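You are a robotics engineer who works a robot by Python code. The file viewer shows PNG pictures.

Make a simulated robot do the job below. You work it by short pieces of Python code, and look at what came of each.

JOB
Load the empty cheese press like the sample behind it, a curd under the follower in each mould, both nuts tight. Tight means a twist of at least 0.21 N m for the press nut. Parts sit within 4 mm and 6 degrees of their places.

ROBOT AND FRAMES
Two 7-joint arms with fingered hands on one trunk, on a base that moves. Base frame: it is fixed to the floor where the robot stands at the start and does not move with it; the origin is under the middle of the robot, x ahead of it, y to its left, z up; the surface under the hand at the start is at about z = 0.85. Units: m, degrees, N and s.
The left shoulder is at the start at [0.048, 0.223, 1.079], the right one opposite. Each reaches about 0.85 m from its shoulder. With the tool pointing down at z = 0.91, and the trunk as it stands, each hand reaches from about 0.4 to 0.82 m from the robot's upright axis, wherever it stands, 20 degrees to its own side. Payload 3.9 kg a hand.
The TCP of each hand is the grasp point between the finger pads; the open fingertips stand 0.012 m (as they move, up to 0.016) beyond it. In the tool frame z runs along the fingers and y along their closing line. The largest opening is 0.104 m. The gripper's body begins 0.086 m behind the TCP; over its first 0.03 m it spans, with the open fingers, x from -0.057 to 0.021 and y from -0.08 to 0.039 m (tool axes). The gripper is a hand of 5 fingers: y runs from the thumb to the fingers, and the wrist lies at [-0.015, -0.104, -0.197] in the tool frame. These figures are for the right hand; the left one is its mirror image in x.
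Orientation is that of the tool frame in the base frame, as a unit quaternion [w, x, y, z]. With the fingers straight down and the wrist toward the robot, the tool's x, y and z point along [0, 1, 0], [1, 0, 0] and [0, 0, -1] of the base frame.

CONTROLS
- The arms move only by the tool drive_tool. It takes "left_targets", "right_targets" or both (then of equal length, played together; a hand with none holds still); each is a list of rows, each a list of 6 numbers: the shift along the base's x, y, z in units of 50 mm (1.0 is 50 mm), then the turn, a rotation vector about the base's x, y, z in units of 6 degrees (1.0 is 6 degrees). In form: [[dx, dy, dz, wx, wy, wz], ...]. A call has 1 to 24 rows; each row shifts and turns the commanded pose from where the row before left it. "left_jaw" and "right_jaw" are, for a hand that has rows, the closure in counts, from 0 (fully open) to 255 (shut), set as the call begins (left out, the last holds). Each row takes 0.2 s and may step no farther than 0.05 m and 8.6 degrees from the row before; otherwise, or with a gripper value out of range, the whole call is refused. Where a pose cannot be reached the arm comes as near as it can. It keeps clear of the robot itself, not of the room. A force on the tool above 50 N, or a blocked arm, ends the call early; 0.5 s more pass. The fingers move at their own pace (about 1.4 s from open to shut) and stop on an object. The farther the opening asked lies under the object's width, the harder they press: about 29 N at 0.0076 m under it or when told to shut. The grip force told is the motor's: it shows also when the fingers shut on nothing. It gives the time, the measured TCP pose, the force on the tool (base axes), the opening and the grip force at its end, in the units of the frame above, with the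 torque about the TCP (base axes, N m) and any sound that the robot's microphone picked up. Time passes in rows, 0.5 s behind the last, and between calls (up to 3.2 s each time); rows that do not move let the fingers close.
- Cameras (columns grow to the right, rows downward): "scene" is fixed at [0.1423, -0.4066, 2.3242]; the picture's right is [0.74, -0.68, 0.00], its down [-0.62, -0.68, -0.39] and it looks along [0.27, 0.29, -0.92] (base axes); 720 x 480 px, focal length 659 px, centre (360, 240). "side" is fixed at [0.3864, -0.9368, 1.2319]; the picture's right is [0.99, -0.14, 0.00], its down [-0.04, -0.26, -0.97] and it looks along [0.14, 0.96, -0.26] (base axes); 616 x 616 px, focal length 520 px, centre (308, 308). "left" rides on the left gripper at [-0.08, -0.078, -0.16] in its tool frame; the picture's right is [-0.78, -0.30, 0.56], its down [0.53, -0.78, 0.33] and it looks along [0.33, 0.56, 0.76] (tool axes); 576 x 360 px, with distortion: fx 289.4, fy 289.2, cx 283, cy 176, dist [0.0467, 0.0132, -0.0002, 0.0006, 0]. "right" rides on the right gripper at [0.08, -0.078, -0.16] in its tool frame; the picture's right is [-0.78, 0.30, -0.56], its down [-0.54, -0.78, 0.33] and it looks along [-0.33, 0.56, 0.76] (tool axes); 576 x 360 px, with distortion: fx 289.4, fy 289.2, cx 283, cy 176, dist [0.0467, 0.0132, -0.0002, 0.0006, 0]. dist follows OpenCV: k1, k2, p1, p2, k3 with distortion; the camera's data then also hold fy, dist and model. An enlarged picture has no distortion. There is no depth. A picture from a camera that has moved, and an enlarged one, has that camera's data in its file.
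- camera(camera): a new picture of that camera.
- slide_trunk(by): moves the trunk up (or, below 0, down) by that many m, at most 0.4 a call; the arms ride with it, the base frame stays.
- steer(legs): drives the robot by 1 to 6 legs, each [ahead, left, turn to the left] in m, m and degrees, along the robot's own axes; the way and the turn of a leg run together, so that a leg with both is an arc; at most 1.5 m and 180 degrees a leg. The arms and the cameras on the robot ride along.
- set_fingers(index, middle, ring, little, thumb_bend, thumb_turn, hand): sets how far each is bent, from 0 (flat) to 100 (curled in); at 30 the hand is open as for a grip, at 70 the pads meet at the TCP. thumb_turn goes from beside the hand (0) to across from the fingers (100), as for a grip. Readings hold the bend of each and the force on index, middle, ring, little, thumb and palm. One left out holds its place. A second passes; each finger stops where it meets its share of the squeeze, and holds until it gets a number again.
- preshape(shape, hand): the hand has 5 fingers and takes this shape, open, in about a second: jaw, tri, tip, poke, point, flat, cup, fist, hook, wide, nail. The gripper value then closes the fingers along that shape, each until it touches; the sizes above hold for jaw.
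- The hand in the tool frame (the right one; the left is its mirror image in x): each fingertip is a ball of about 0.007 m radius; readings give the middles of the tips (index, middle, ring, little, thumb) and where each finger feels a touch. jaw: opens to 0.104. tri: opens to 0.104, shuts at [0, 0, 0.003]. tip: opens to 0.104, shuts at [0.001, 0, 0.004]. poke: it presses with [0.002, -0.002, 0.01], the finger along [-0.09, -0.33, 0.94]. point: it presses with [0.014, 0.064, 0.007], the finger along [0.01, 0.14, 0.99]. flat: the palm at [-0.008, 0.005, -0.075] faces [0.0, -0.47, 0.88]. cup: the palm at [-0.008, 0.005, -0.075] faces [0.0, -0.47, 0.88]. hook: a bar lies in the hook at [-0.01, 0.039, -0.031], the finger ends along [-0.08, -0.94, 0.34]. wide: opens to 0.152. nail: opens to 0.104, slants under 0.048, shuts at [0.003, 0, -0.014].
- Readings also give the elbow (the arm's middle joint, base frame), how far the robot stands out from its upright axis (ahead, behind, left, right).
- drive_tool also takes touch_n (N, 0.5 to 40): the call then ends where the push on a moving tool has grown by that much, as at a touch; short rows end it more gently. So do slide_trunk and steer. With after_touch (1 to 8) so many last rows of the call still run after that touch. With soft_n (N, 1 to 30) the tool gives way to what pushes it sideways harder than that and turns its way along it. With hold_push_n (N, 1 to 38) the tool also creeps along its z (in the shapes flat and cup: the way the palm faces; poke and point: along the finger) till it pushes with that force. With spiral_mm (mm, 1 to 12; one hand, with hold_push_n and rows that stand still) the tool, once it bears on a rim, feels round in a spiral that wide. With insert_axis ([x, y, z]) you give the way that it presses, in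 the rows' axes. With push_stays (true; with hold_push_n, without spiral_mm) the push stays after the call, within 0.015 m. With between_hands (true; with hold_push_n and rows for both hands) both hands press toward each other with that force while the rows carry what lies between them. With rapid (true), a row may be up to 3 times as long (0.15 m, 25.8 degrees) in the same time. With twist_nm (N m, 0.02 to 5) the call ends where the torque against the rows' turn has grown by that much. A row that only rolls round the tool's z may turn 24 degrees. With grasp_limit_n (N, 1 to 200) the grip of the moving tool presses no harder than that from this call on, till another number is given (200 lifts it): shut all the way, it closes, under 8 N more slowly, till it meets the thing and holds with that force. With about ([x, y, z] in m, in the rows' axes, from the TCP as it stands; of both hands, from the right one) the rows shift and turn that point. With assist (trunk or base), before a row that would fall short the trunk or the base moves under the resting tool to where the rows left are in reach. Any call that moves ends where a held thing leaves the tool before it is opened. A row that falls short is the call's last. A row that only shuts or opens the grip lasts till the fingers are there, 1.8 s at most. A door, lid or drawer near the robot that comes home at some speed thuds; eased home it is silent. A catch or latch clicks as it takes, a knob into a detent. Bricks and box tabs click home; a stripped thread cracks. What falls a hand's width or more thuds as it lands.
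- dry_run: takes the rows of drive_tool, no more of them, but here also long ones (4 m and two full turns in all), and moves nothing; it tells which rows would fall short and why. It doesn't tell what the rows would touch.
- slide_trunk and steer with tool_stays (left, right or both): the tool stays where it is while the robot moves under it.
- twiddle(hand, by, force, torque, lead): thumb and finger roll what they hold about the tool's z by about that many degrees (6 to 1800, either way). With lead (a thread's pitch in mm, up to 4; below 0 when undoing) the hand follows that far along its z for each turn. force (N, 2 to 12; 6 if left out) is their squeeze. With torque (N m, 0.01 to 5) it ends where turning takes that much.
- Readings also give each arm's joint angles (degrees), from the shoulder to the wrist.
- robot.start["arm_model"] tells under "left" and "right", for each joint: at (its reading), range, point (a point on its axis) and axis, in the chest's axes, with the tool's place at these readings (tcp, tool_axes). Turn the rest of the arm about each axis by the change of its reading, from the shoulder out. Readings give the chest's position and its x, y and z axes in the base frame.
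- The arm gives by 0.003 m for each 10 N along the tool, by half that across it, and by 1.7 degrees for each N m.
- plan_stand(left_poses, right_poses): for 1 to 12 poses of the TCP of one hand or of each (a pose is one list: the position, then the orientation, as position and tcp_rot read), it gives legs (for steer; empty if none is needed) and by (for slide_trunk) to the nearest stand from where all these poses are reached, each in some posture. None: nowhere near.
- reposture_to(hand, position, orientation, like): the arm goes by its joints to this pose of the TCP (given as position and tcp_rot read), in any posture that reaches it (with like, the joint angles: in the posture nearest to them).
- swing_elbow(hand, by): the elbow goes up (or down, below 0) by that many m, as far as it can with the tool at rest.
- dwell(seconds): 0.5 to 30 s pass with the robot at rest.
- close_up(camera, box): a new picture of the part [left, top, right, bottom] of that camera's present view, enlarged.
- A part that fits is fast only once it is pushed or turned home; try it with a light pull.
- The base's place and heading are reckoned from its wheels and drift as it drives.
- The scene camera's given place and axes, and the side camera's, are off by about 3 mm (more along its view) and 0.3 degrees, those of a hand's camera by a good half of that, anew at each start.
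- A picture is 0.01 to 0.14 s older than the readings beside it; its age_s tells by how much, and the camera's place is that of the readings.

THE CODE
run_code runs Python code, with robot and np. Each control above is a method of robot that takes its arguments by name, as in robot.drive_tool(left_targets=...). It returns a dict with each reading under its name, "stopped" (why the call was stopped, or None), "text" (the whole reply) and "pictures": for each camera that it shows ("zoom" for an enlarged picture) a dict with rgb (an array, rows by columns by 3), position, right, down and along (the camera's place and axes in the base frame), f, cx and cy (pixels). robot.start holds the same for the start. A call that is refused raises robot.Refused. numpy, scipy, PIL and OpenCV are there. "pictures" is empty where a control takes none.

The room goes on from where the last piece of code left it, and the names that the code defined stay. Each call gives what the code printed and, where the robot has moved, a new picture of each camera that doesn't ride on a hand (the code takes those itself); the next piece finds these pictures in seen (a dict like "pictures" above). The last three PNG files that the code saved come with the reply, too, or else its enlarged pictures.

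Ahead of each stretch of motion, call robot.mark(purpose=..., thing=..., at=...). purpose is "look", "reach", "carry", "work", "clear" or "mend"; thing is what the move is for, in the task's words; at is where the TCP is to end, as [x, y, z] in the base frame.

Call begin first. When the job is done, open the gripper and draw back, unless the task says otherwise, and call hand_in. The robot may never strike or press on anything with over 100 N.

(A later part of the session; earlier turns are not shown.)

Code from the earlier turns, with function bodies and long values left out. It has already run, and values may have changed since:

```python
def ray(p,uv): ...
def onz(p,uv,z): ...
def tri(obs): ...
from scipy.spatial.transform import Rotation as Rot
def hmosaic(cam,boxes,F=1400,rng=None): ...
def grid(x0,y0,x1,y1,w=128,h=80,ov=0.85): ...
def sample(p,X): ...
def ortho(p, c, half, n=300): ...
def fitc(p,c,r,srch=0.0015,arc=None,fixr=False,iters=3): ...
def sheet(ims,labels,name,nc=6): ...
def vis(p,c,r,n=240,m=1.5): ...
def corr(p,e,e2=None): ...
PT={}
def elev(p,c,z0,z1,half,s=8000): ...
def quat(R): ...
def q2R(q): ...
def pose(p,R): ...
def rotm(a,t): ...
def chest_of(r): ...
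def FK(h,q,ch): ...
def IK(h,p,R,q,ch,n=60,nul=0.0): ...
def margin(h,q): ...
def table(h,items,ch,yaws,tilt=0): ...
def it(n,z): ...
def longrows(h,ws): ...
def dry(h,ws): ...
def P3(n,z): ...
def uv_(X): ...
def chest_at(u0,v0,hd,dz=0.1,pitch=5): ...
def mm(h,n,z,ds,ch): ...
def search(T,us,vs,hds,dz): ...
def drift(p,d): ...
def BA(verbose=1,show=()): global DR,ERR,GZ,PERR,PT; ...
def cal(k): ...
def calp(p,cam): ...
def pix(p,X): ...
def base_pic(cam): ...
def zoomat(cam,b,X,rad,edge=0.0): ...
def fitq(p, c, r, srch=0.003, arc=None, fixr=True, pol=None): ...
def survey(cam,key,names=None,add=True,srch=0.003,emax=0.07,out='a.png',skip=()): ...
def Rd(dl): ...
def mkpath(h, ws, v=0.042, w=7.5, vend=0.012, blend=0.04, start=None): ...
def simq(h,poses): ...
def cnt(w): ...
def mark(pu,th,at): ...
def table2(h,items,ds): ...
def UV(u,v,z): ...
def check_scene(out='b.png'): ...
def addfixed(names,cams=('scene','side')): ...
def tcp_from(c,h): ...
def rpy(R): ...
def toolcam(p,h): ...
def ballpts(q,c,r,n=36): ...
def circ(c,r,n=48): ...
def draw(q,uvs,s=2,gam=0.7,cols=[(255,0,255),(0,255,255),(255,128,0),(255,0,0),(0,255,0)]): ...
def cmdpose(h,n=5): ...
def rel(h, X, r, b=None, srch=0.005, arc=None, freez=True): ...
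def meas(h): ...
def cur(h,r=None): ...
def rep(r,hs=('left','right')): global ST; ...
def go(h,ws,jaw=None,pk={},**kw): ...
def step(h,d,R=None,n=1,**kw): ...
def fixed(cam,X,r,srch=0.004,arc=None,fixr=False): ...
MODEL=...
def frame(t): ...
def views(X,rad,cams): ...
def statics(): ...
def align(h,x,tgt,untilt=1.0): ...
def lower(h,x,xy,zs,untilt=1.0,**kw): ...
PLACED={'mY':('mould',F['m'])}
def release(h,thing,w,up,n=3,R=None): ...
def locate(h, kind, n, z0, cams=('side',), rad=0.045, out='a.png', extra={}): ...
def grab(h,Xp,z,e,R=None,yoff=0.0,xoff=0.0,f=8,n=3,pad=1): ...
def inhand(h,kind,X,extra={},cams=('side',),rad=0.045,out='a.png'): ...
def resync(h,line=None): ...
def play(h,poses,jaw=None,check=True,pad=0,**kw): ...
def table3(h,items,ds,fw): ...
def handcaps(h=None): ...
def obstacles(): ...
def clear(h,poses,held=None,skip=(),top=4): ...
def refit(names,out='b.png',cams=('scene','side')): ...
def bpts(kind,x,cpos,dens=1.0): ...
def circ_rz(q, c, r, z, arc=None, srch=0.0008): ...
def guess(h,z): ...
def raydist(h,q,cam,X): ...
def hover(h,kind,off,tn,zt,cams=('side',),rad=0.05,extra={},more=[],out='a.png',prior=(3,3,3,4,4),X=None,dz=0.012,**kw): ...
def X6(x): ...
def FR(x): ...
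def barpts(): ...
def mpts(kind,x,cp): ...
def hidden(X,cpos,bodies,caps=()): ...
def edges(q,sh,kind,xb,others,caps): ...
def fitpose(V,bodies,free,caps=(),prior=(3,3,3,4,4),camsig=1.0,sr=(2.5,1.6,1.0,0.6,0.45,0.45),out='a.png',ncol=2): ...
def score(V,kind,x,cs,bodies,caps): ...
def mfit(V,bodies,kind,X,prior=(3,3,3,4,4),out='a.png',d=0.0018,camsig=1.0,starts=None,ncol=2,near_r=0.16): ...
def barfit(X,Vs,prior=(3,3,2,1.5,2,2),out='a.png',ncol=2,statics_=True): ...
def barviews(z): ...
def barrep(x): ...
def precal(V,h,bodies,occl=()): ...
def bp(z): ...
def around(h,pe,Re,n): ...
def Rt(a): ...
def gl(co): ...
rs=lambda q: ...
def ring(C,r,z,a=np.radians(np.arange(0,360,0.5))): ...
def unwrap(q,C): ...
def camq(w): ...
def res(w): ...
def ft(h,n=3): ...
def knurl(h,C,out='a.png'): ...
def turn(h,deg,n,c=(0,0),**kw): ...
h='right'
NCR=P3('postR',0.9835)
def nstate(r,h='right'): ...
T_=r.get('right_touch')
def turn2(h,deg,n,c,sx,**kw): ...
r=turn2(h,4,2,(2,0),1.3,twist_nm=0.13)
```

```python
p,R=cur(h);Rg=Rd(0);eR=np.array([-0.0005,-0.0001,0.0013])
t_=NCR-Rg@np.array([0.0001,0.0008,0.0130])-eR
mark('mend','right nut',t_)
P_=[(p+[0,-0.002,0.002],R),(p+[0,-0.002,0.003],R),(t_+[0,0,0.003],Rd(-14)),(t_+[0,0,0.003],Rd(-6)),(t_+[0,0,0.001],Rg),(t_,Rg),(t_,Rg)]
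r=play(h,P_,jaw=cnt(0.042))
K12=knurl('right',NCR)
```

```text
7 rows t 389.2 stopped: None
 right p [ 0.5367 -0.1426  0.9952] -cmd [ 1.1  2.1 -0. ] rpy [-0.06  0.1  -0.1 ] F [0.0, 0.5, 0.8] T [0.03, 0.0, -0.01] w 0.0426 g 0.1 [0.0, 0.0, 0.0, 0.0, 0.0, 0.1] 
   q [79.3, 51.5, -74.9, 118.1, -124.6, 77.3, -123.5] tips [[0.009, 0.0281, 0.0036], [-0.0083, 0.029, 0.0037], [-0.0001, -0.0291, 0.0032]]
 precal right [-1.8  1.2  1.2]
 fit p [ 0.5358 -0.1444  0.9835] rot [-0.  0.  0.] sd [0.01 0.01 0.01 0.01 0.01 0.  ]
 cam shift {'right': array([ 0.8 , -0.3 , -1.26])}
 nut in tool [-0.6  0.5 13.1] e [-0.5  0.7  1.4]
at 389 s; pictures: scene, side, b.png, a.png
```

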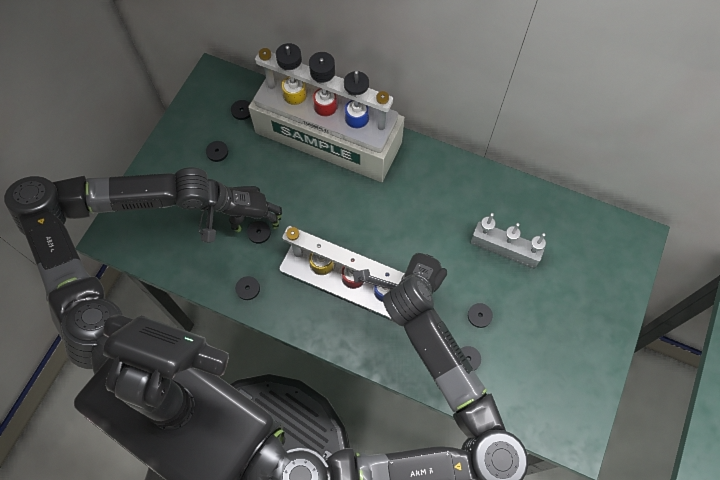

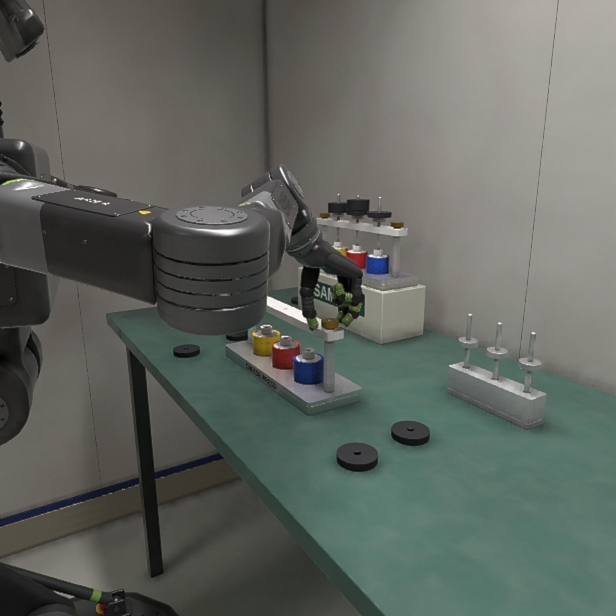

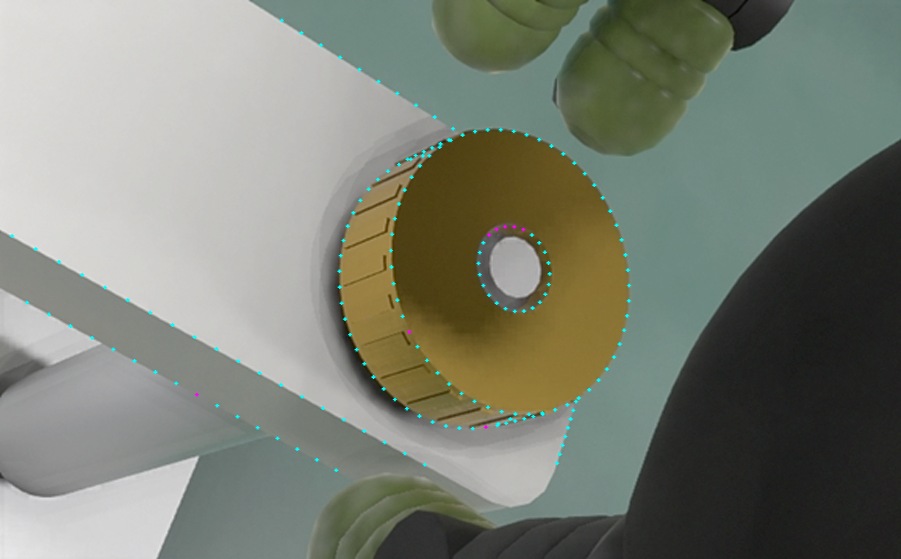

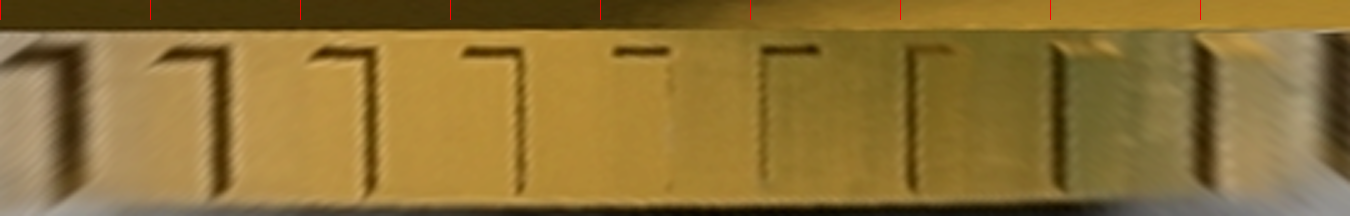

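```python
mark('work','right nut',cur(h)[0])
r=play(h,[],jaw=cnt(0.0135),grasp_limit_n=22,pad=1);nstate(r);T_=r.get('right_touch')
if T_ and all(T_[i] is not None and T_[i][2]<0.008 for i in(0,1,4)):
    r=turn(h,12,5,c=(-0.3,0.5),twist_nm=0.29);nstate(r)
K13=knurl('right',NCR)
```

```text
1 rows t 390.7 stopped: None
 right p [ 0.5368 -0.1421  0.9947] -cmd [ 1.2  2.6 -0.5] rpy [-0.16  0.03  0.06] F [0.7, 0.4, -0.7] T [0.04, -0.07, 0.09] w 0.0184 g 21.1 [10.2, 11.1, 0.0, 0.0, 20.1, 0.0] 
   q [79.2, 51.5, -74.9, 118.1, -124.7, 77.1, -123.6] tips [[0.0089, 0.0161, 0.0045], [-0.0091, 0.0162, 0.0034], [-0.0007, -0.0182, 0.0022]]
 >> Ftool [0.1 0.8 0.7] Tz 0.09 touch [[5.8, 12.3, 4.7], [-8.4, 11.6, 3.5], [-0.7, -12.9, 1.8]]
5 rows t 392.1 stopped: None
 right p [ 0.5368 -0.1411  0.9953] -cmd [1.1 3.5 0.1] rpy [ -0.11  -0.23 -11.27] F [0.3, 4.6, -0.1] T [0.04, -0.04, 0.14] w 0.0178 g 18.5 [9.1, 10.8, 0.0, 0.0, 16.1, 0.0] 
   q [80.8, 48.6, -76.9, 118.9, -128.7, 84.6, -110.2] tips [[0.009, 0.0147, 0.0037], [-0.009, 0.0178, 0.0037], [0.0005, -0.0179, 0.0029]]
 >> Ftool [4.4 1.2 0.1] Tz 0.14 touch [[5.9, 12.2, 3.8], [-9.2, 12.7, 4.2], [-1.4, -12.7, 3.5]]
 precal right [0.  0.  0.6]
 fit p [ 0.5358 -0.1444  0.9835] rot [ 0. -0.  0.] sd [0.01 0.01 0.01 0.01 0.01 0.  ]
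 cam shift {'right': array([-0.21,  0.12,  0.31])}
 nut in tool [-2.9  0.6 13.3] e [-1.   2.9  1.6]
at 392 s; pictures: scene, side, b.png, a.png
```

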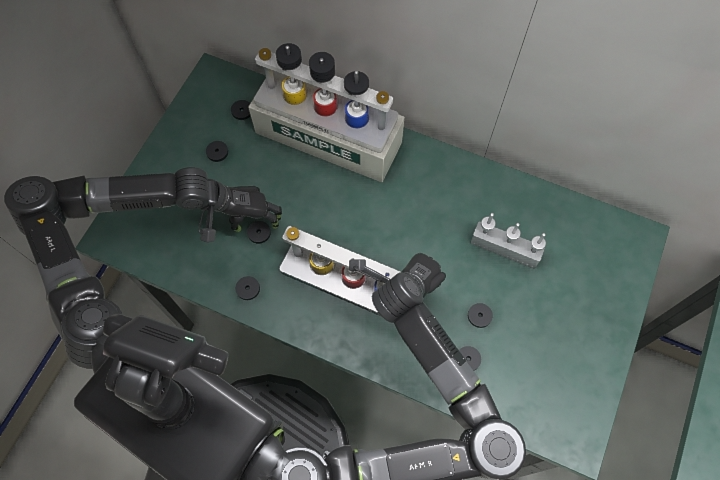

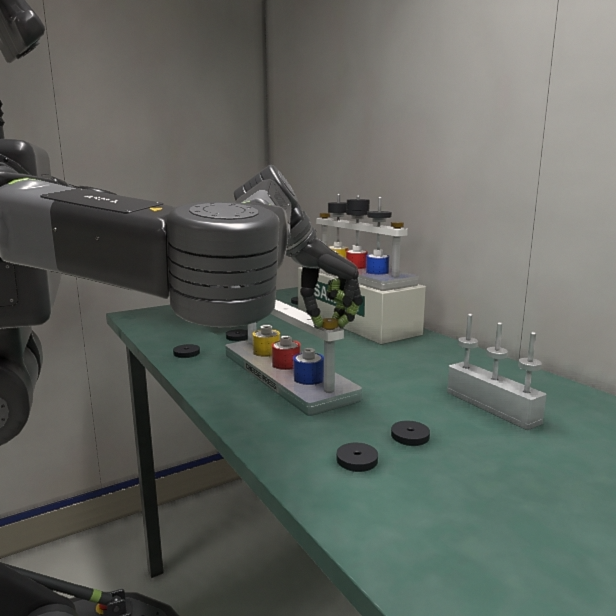

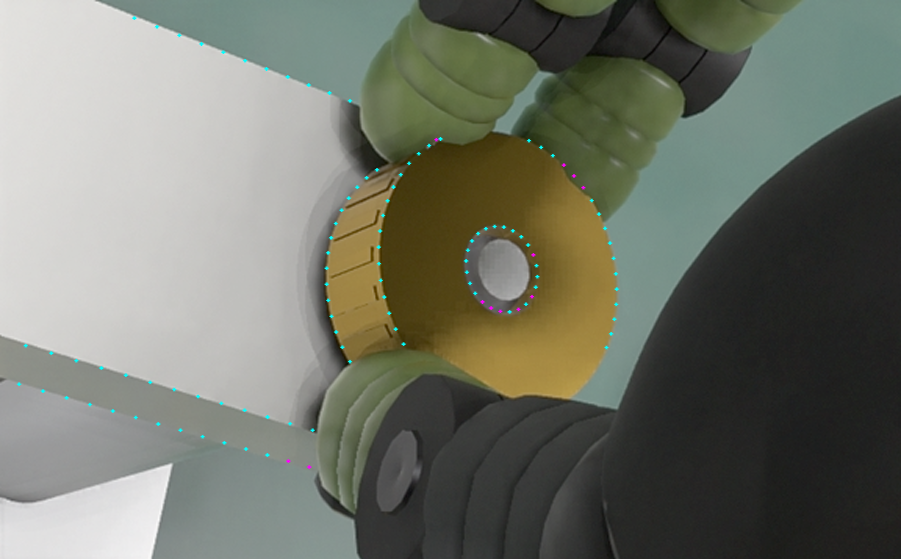

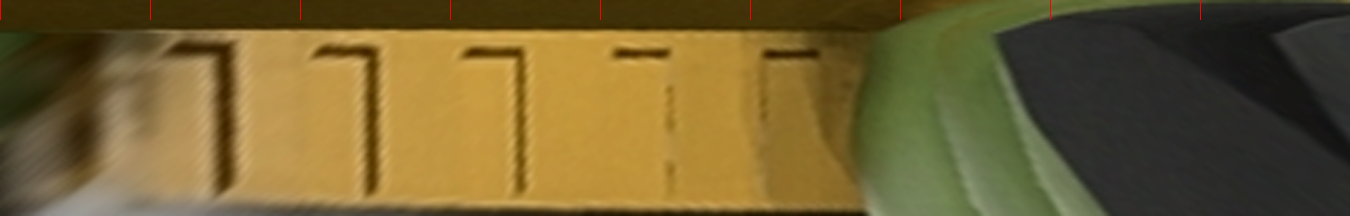

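```python
p,R=cur(h)
r=play(h,[(p-R[:,0]*0.002,R)],jaw=cnt(0.0102),grasp_limit_n=200,pad=1);nstate(r)
if abs((cur(h)[1].T@np.array(r['right_contact_force']))[0])<7:
    r=turn(h,5,2,c=(0,0.5),twist_nm=0.2);nstate(r)
K14=knurl('right',NCR)
```

```text
2 rows t 392.5 stopped: None
 right p [ 0.5362 -0.1412  0.9952] -cmd [ 0.1  5.3 -0. ] rpy [ -0.02  -0.16 -11.27] F [1.8, 7.7, -0.2] T [0.05, -0.02, 0.19] w 0.0176 g 28.8 [15.9, 16.1, 0.0, 0.0, 24.2, 0.0] 
   q [80.8, 48.8, -76.9, 119.1, -128.7, 84.5, -110.3] tips [[0.009, 0.0147, 0.0037], [-0.0088, 0.0168, 0.0044], [0.0013, -0.0168, 0.0025]]
 >> Ftool [7.2 3.3 0.2] Tz 0.19 touch [[6.3, 11.6, 3.9], [-7.3, 13.9, 3.9], [-0.1, -12.7, 2.8]]
 precal right [0.6 0.  0.6]
 fit p [ 0.5358 -0.1444  0.9835] rot [0. 0. 0.] sd [0.01 0.01 0.01 0.01 0.01 0.  ]
 cam shift {'right': array([-0.78,  0.67,  1.66])}
 nut in tool [-2.5  0.1 12.8] e [-0.9  4.6  1.1]
at 393 s; pictures: scene, side, b.png, a.png
```

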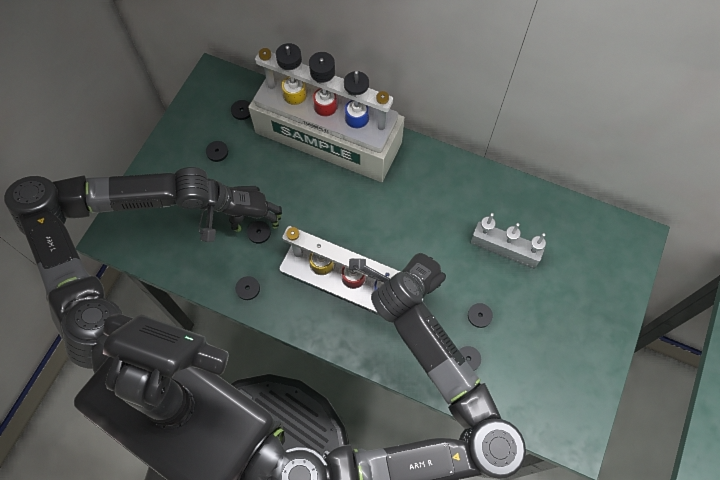

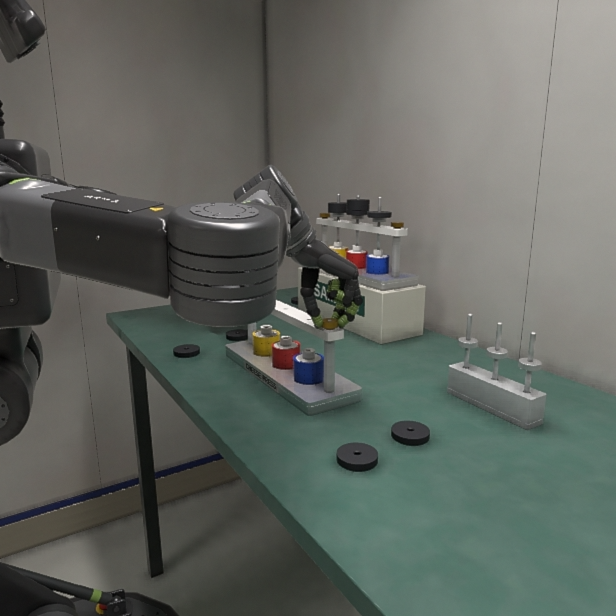

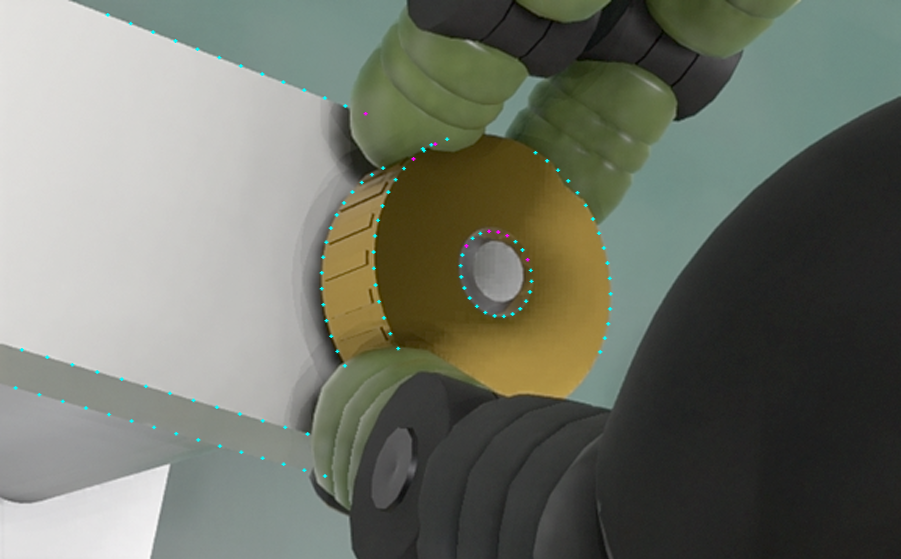

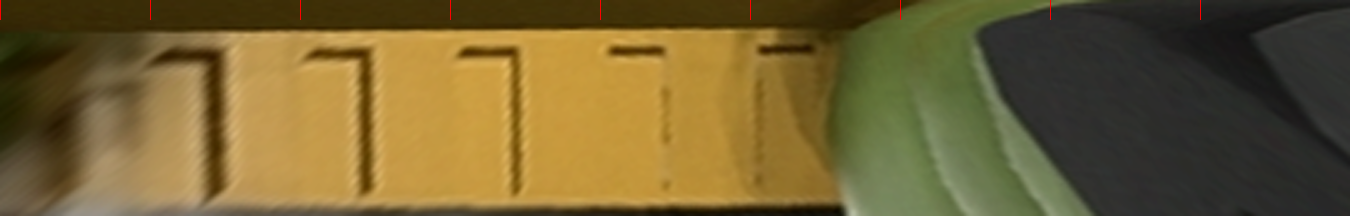

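```python
r=turn2(h,4,3,(0,0.5),-2.5,twist_nm=0.14);nstate(r)
K15=knurl('right',NCR)
```

```text
3 rows t 393.6 stopped: None
 right p [ 0.536  -0.1469  0.9954] -cmd [-0.4  2.1  0.2] rpy [  0.16  -0.01 -15.42] F [1.7, 6.4, -0.5] T [0.03, -0.04, 0.0] w 0.0159 g 23.5 [14.1, 12.5, 0.0, 0.0, 22.7, 0.0] 
   q [80.9, 48.2, -76.9, 119.0, -129.3, 87.4, -106.4] tips [[0.0115, 0.0167, 0.0039], [-0.0097, 0.0158, 0.0041], [0.0013, -0.0174, 0.0031]]
 >> Ftool [6.1 2.5 0.5] Tz 0.0 touch [[8.7, 12.1, 3.7], [-6.5, 12.0, 4.2], [1.9, -13.5, 2.0]]
 precal right [-0.6  1.2  1.2]
 fit p [ 0.5358 -0.1444  0.9835] rot [ 0.  0. -0.] sd [0.01 0.01 0.01 0.01 0.01 0.  ]
 cam shift {'right': array([-0.4 ,  0.35,  0.65])}
 nut in tool [ 0.3  0.7 13.4] e [-1.2  4.1  1.7]
at 394 s; pictures: scene, side, b.png, a.png
```

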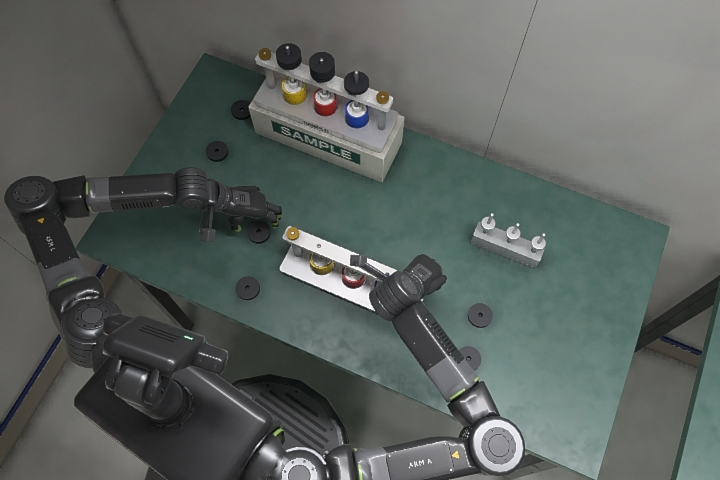

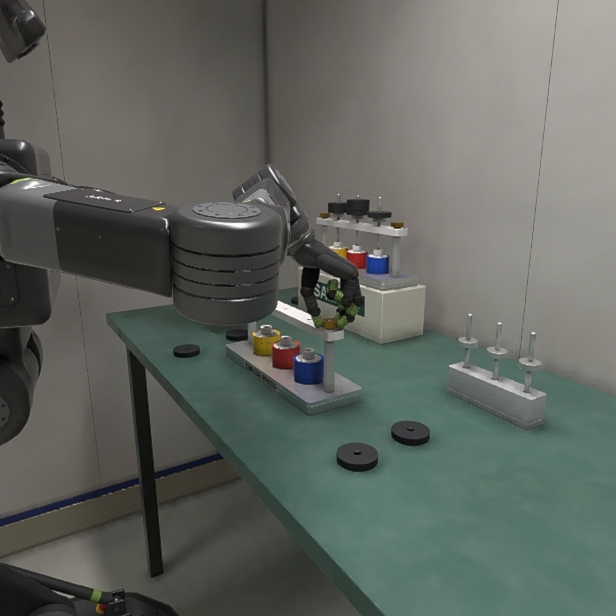

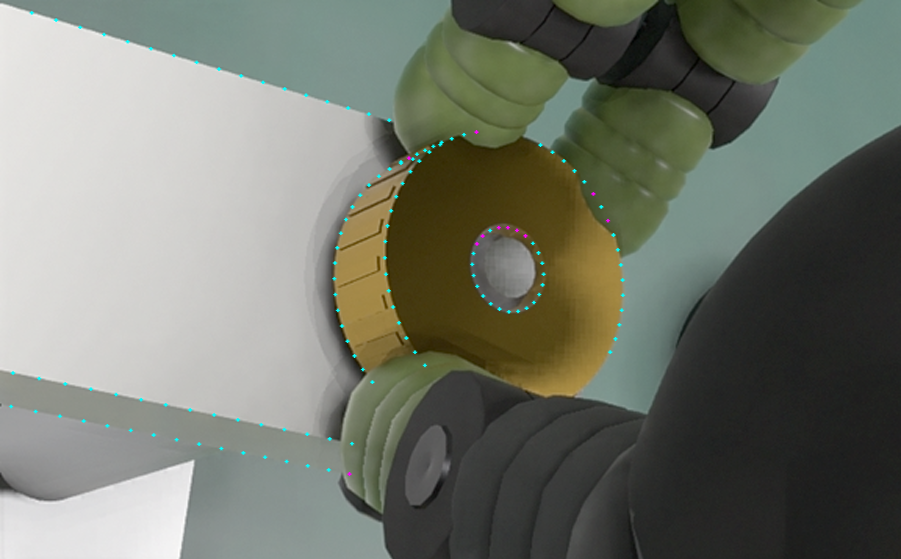

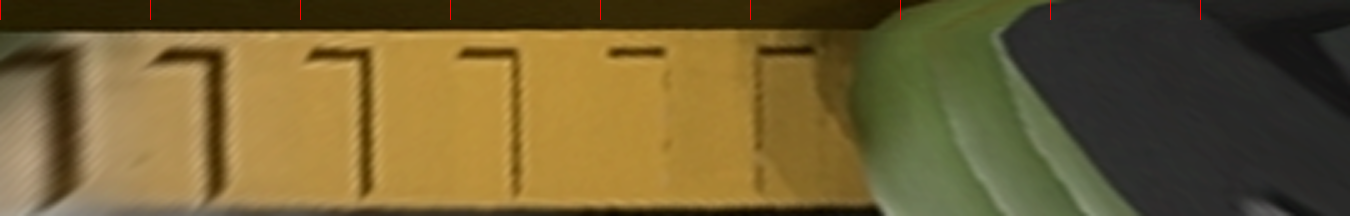

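```python
r=turn2(h,9,4,(3.5,0.5),1.5,twist_nm=0.29);nstate(r)
K16=knurl('right',NCR)
```

```text
4 rows t 394.8 stopped: None
 right p [ 0.5362 -0.1433  0.9945] -cmd [ 0.3  4.1 -0.7] rpy [  0.24   0.08 -24.26] F [-0.4, 6.6, 0.4] T [0.07, -0.04, 0.13] w 0.0161 g 23.0 [13.6, 12.7, 0.1, 0.0, 21.5, 0.0] 
   q [81.1, 45.2, -77.2, 118.3, -130.9, 93.9, -97.8] tips [[0.01, 0.0147, 0.0038], [-0.0105, 0.016, 0.0045], [-0.0016, -0.0162, 0.0019]]
 >> Ftool [ 6.6 -0.6 -0.4] Tz 0.13 touch [[6.8, 12.2, 3.8], [-8.5, 11.8, 4.4], [-0.9, -12.6, 2.2]]
 precal right [-1.2 -0.6 -0.6]
 fit p [ 0.5358 -0.1444  0.9835] rot [ 0. -0.  0.] sd [0.01 0.01 0.01 0.01 0.01 0.  ]
 cam shift {'right': array([-0.01,  0.05,  0.28])}
 nut in tool [-0.4  0.8 13.2] e [-0.8  3.3  1.5]
at 395 s; pictures: scene, side, b.png, a.png
```

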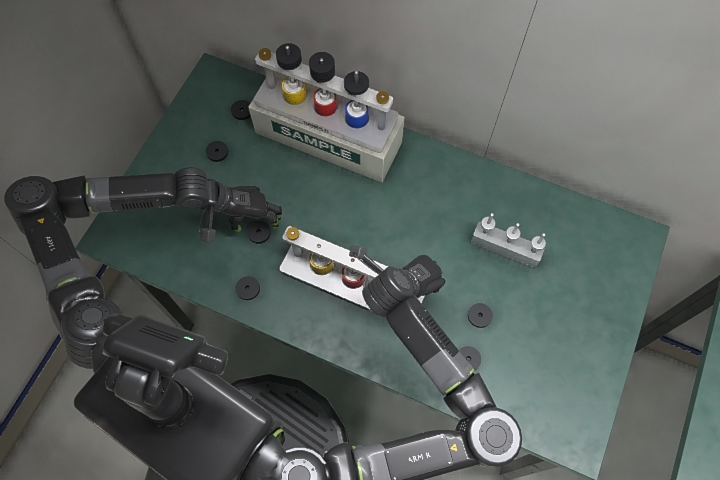

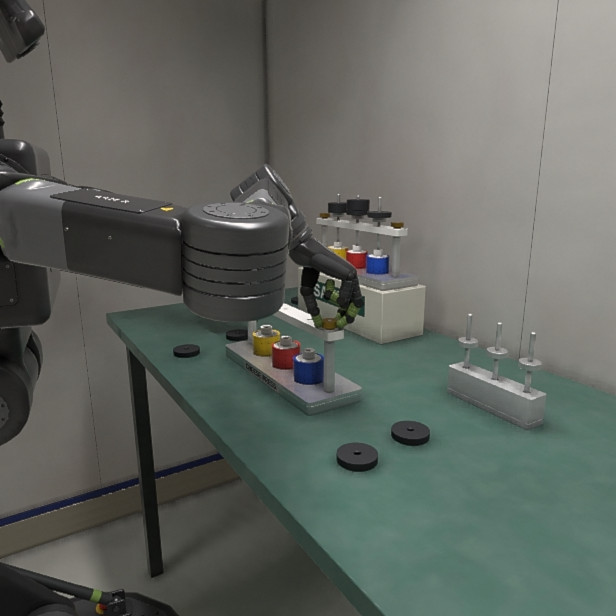

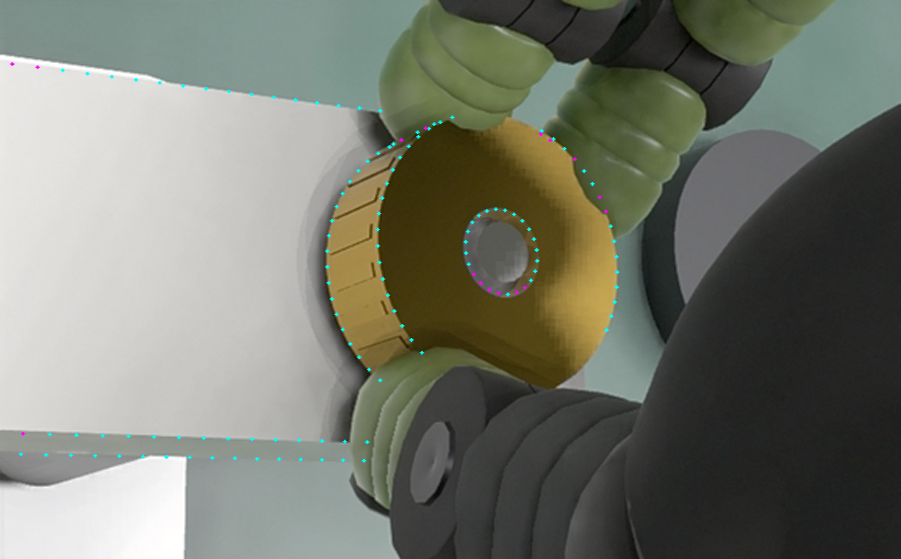

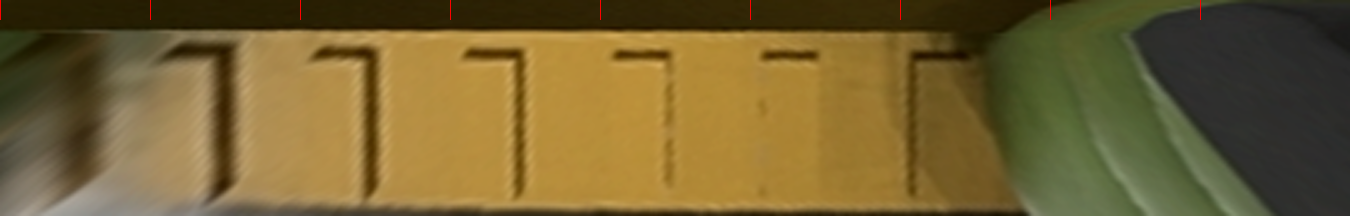

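```python
r=turn2(h,7,4,(3,0.5),1.6,twist_nm=0.17,jaw=cnt(0.007));nstate(r)
K17=knurl('right',NCR)
```

```text
4 rows t 395.9 stopped: None
 right p [ 0.5365 -0.1447  0.9963] -cmd [0.7 1.1 1.1] rpy [  0.09  -0.07 -31.89] F [3.5, 3.1, 1.0] T [0.0, -0.03, 0.11] w 0.0156 g 29.2 [18.9, 19.0, 0.1, 0.0, 26.9, 0.0] 
   q [81.4, 42.3, -77.5, 117.2, -131.8, 99.8, -90.6] tips [[0.0106, 0.0139, 0.0038], [-0.0073, 0.0174, 0.0038], [-0.0041, -0.017, 0.002]]
 >> Ftool [ 3.6  3.  -1. ] Tz 0.11 touch [[6.4, 11.0, 4.9], [-5.6, 12.9, 4.1], [-3.0, -13.2, 2.4]]
 precal right [-1.2  1.2  1.8]
 fit p [ 0.5358 -0.1444  0.9835] rot [ 0. -0. -0.] sd [0.01 0.01 0.01 0.01 0.01 0.  ]
 cam shift {'right': array([ 0.06, -0.24, -0.29])}
 nut in tool [-1.   0.2 13.3] e [-0.   2.4  1.6]
at 396 s; pictures: scene, side, b.png, a.png
```

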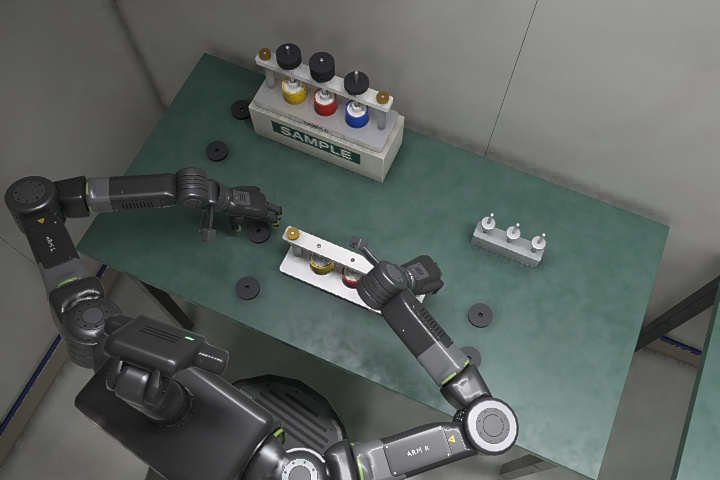

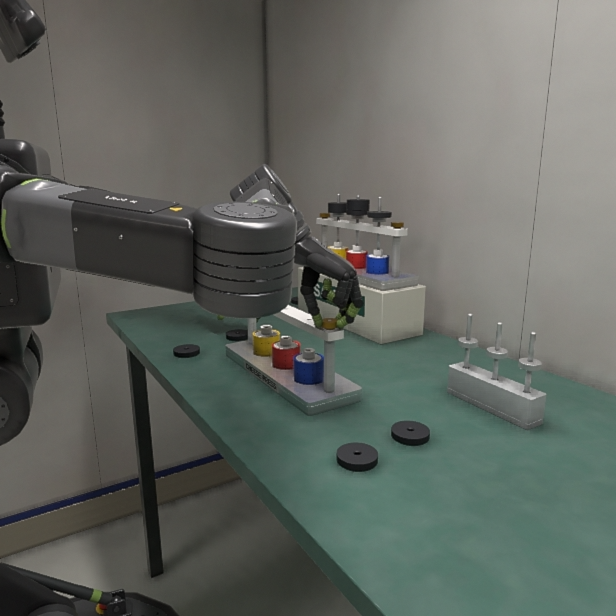

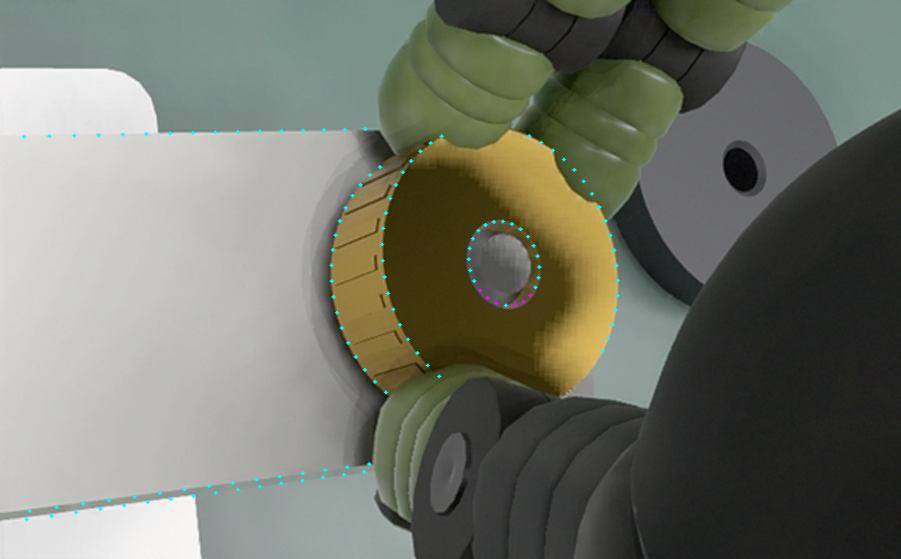

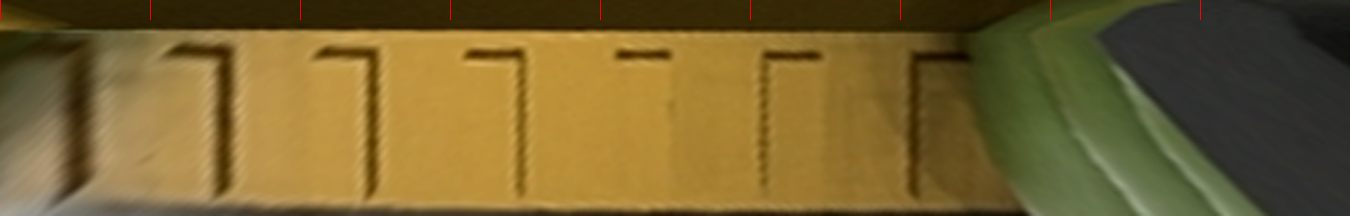

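```python
r=turn2(h,9,4,(1.3,0.5),0.5,twist_nm=0.18);nstate(r)
K18=knurl('right',NCR)
```

```text
4 rows t 397.1 stopped: None
 right p [ 0.5366 -0.1455  0.9953] -cmd [ 0.9 -0.3  0.1] rpy [  0.09  -0.07 -40.7 ] F [4.0, -1.4, -0.2] T [0.02, -0.06, 0.15] w 0.0147 g 29.1 [17.2, 15.6, 0.1, 0.0, 29.2, 0.0] 
   q [84.1, 39.8, -81.0, 115.3, -130.2, 104.2, -81.2] tips [[0.0103, 0.0154, 0.0044], [-0.0028, 0.0173, 0.0043], [-0.0024, -0.0173, 0.0025]]
 >> Ftool [-0.1  4.2  0.2] Tz 0.15 touch [[7.7, 11.9, 3.6], [-3.5, 13.2, 3.9], [-0.8, -13.9, 2.3]]
 precal right [-0.6  1.2  1.8]
 fit p [ 0.5358 -0.1444  0.9835] rot [-0.  0.  0.] sd [0.01 0.01 0.01 0.01 0.01 0.  ]
 cam shift {'right': array([-0.05, -0.23, -0.33])}
 nut in tool [ 1.4 -0.7 13.2] e [ 0.3 -0.8  1.5]
at 397 s; pictures: scene, side, b.png, a.png
```

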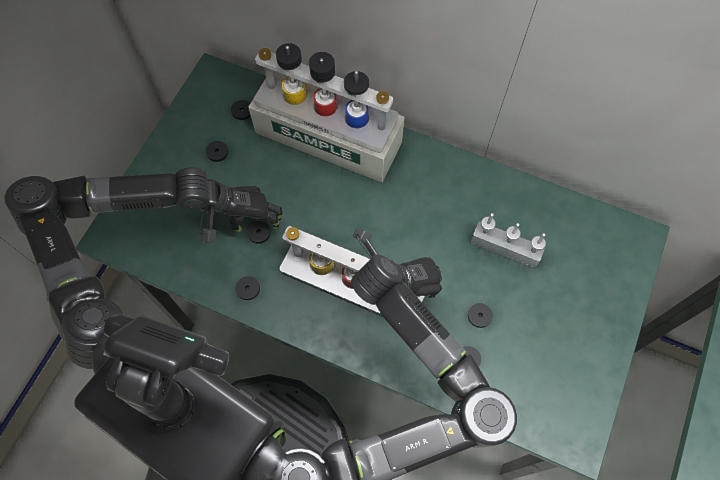

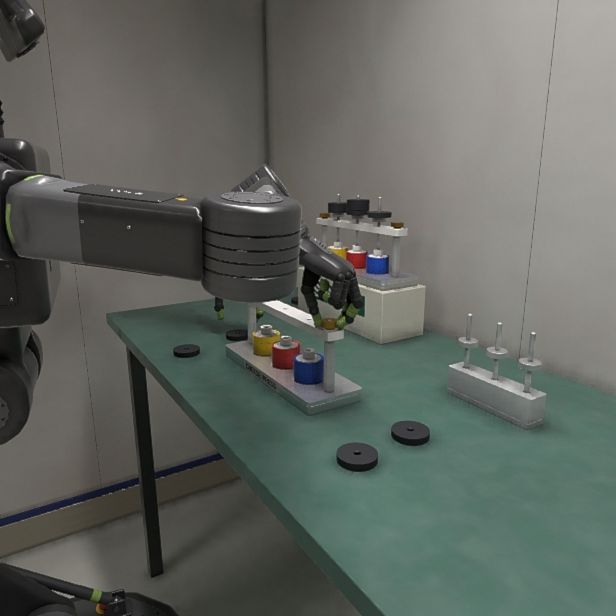

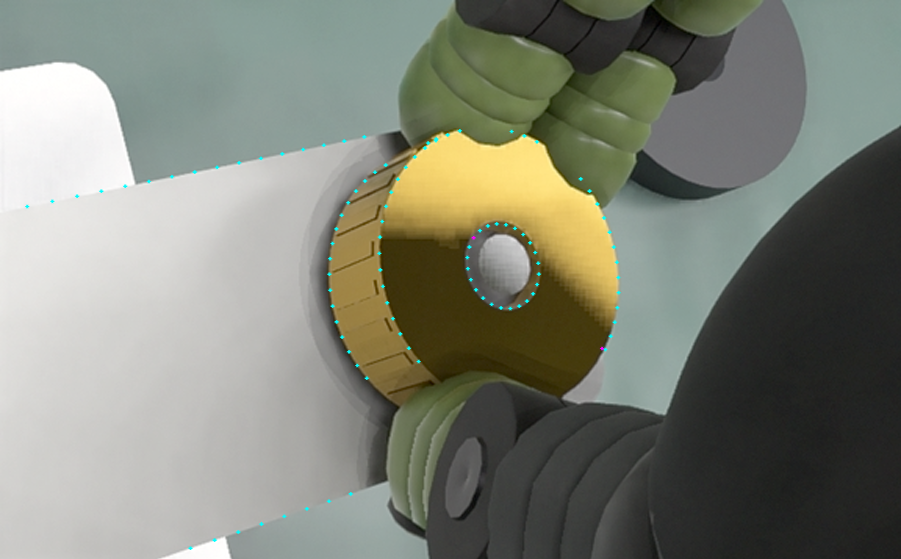

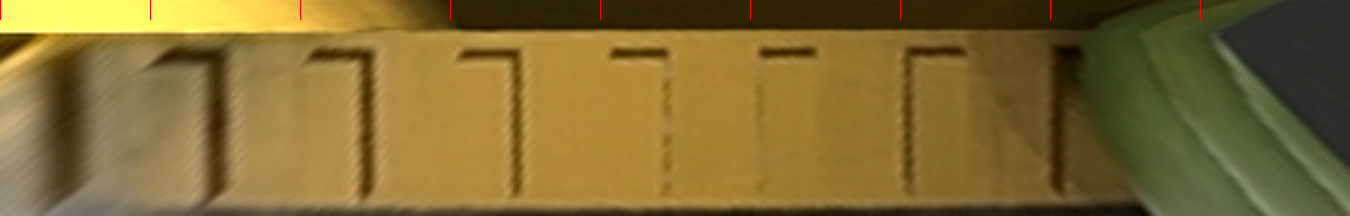

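```python
r=turn2(h,7,4,(1.3,0),1.2,twist_nm=0.15);nstate(r)
K19=knurl('right',NCR)
```

```text
4 rows t 398.9 stopped: None
 right p [ 0.533  -0.1515  0.9953] -cmd [-3.1 -7.5  0.1] rpy [ -0.67   0.02 -48.11] F [-9.1, -12.5, 0.3] T [-0.07, 0.02, -0.03] w 0.0121 g 22.8 [18.0, 9.7, 0.0, 0.0, 26.4, 0.1] 
   q [89.5, 38.0, -87.9, 113.4, -125.8, 105.5, -72.1] tips [[0.0198, 0.0152, 0.0039], [-0.0092, 0.0082, 0.0014], [0.0026, -0.016, 0.0016]]
 >> Ftool [-15.1  -3.1  -0.3] Tz -0.03 touch [[17.4, 11.0, 4.5], [-5.0, 4.6, 4.6], [3.9, -11.1, 1.9]]
 precal right [-0.6  0.   0.6]
 fit p [ 0.5358 -0.1444  0.9835] rot [ 0. -0.  0.] sd [0.01 0.01 0.01 0.01 0.01 0.  ]
 cam shift {'right': array([-0.26,  0.37,  0.97])}
 nut in tool [ 8.4  0.6 12.5] e [-4.3 -7.7  0.9]
at 399 s; pictures: scene, side, b.png, a.png
```

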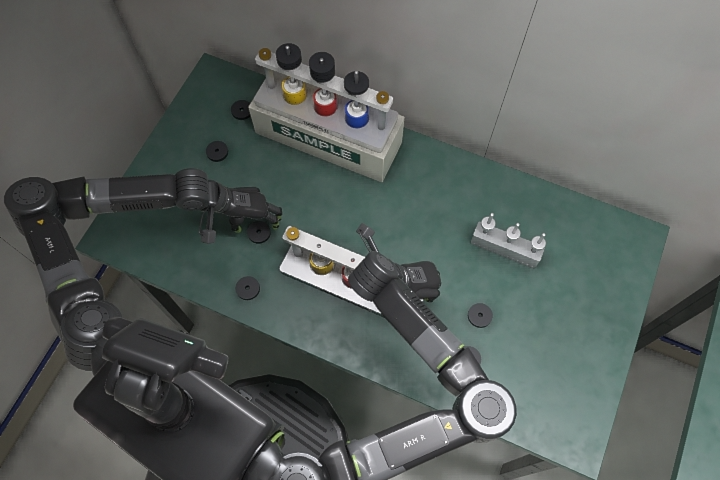

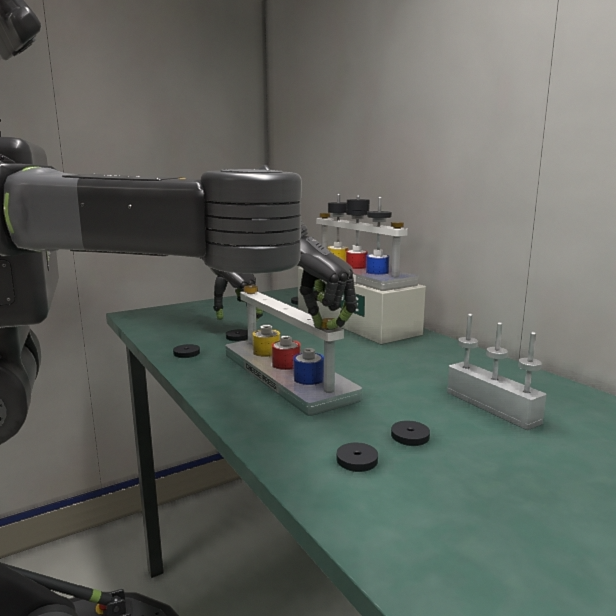

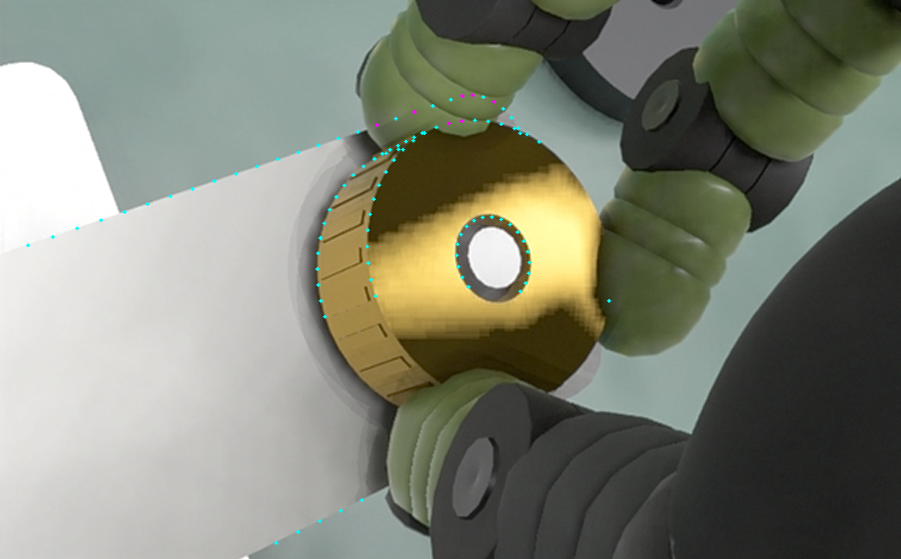

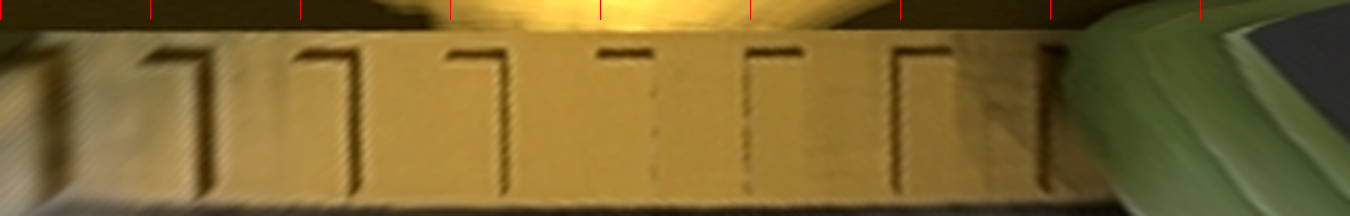

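```python
PLACED['nR']=('nut',X6(NCR))
table2('left',[('postR',0.9975),('postR',1.03)],[-100,-90,-80,-70,-60,-50,-40,-30,-20,-10,0,10,20,30])
for n_ in('pl1','pl2','pl3'):print(n_,uv_(PT[n_]))
V=views([P3('pl2',0.95)],0.1,['side','scene'])+views([P3('pl1',0.95),P3('pl3',0.95)],0.05,['side'])
bodies={n_:('plunger',P3(n_,0.8597)) for n_ in('pl1','pl2','pl3')}
MODEL['plunger']={'solid':[(4,42,137),(16,82.3,92.3)],'circ':[(15.8,92.1),(15.8,82.5)],'side':[(4,45,81),(4,94,135),(16,83.3,91.3)]}
F_,cs_=fitpose(V,bodies,list(bodies),handcaps(),prior=(3,3,2,1.5,1.5),out='a.png')
```

```text
left        -100  -90  -80  -70  -60  -50  -40  -30  -20  -10    0   10   20   30
postR@0.9975 21j2 23j2 24j2 25j2 24j2 23j2 21j2 19j2 16j2 13j2 10j2  6j2  2j2    .
postR@1.03   21j2 23j2 24j2 25j2 24j2 23j2 21j2 19j2 16j2 13j2 10j2  6j2  2j2    .
pl1 [ 0.6534 -0.4415  0.9963]
pl2 [ 0.6532 -0.5017  0.9963]
pl3 [ 0.6533 -0.5619  0.9963]
 fit pl1 [ 0.7757 -0.1426  0.8593] rot [ 0.36 -0.26 -0.  ] sd [0.12 0.19 0.04 0.1  0.07 0.  ]
 fit pl2 [ 0.7998 -0.1974  0.8593] rot [ 0.41 -0.27  0.  ] sd [0.11 0.17 0.03 0.09 0.06 0.  ]
 fit pl3 [ 0.8237 -0.2527  0.8594] rot [ 0.15 -0.16  0.  ] sd [0.12 0.15 0.04 0.09 0.07 0.  ]
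at 399 s; pictures: a.png
```

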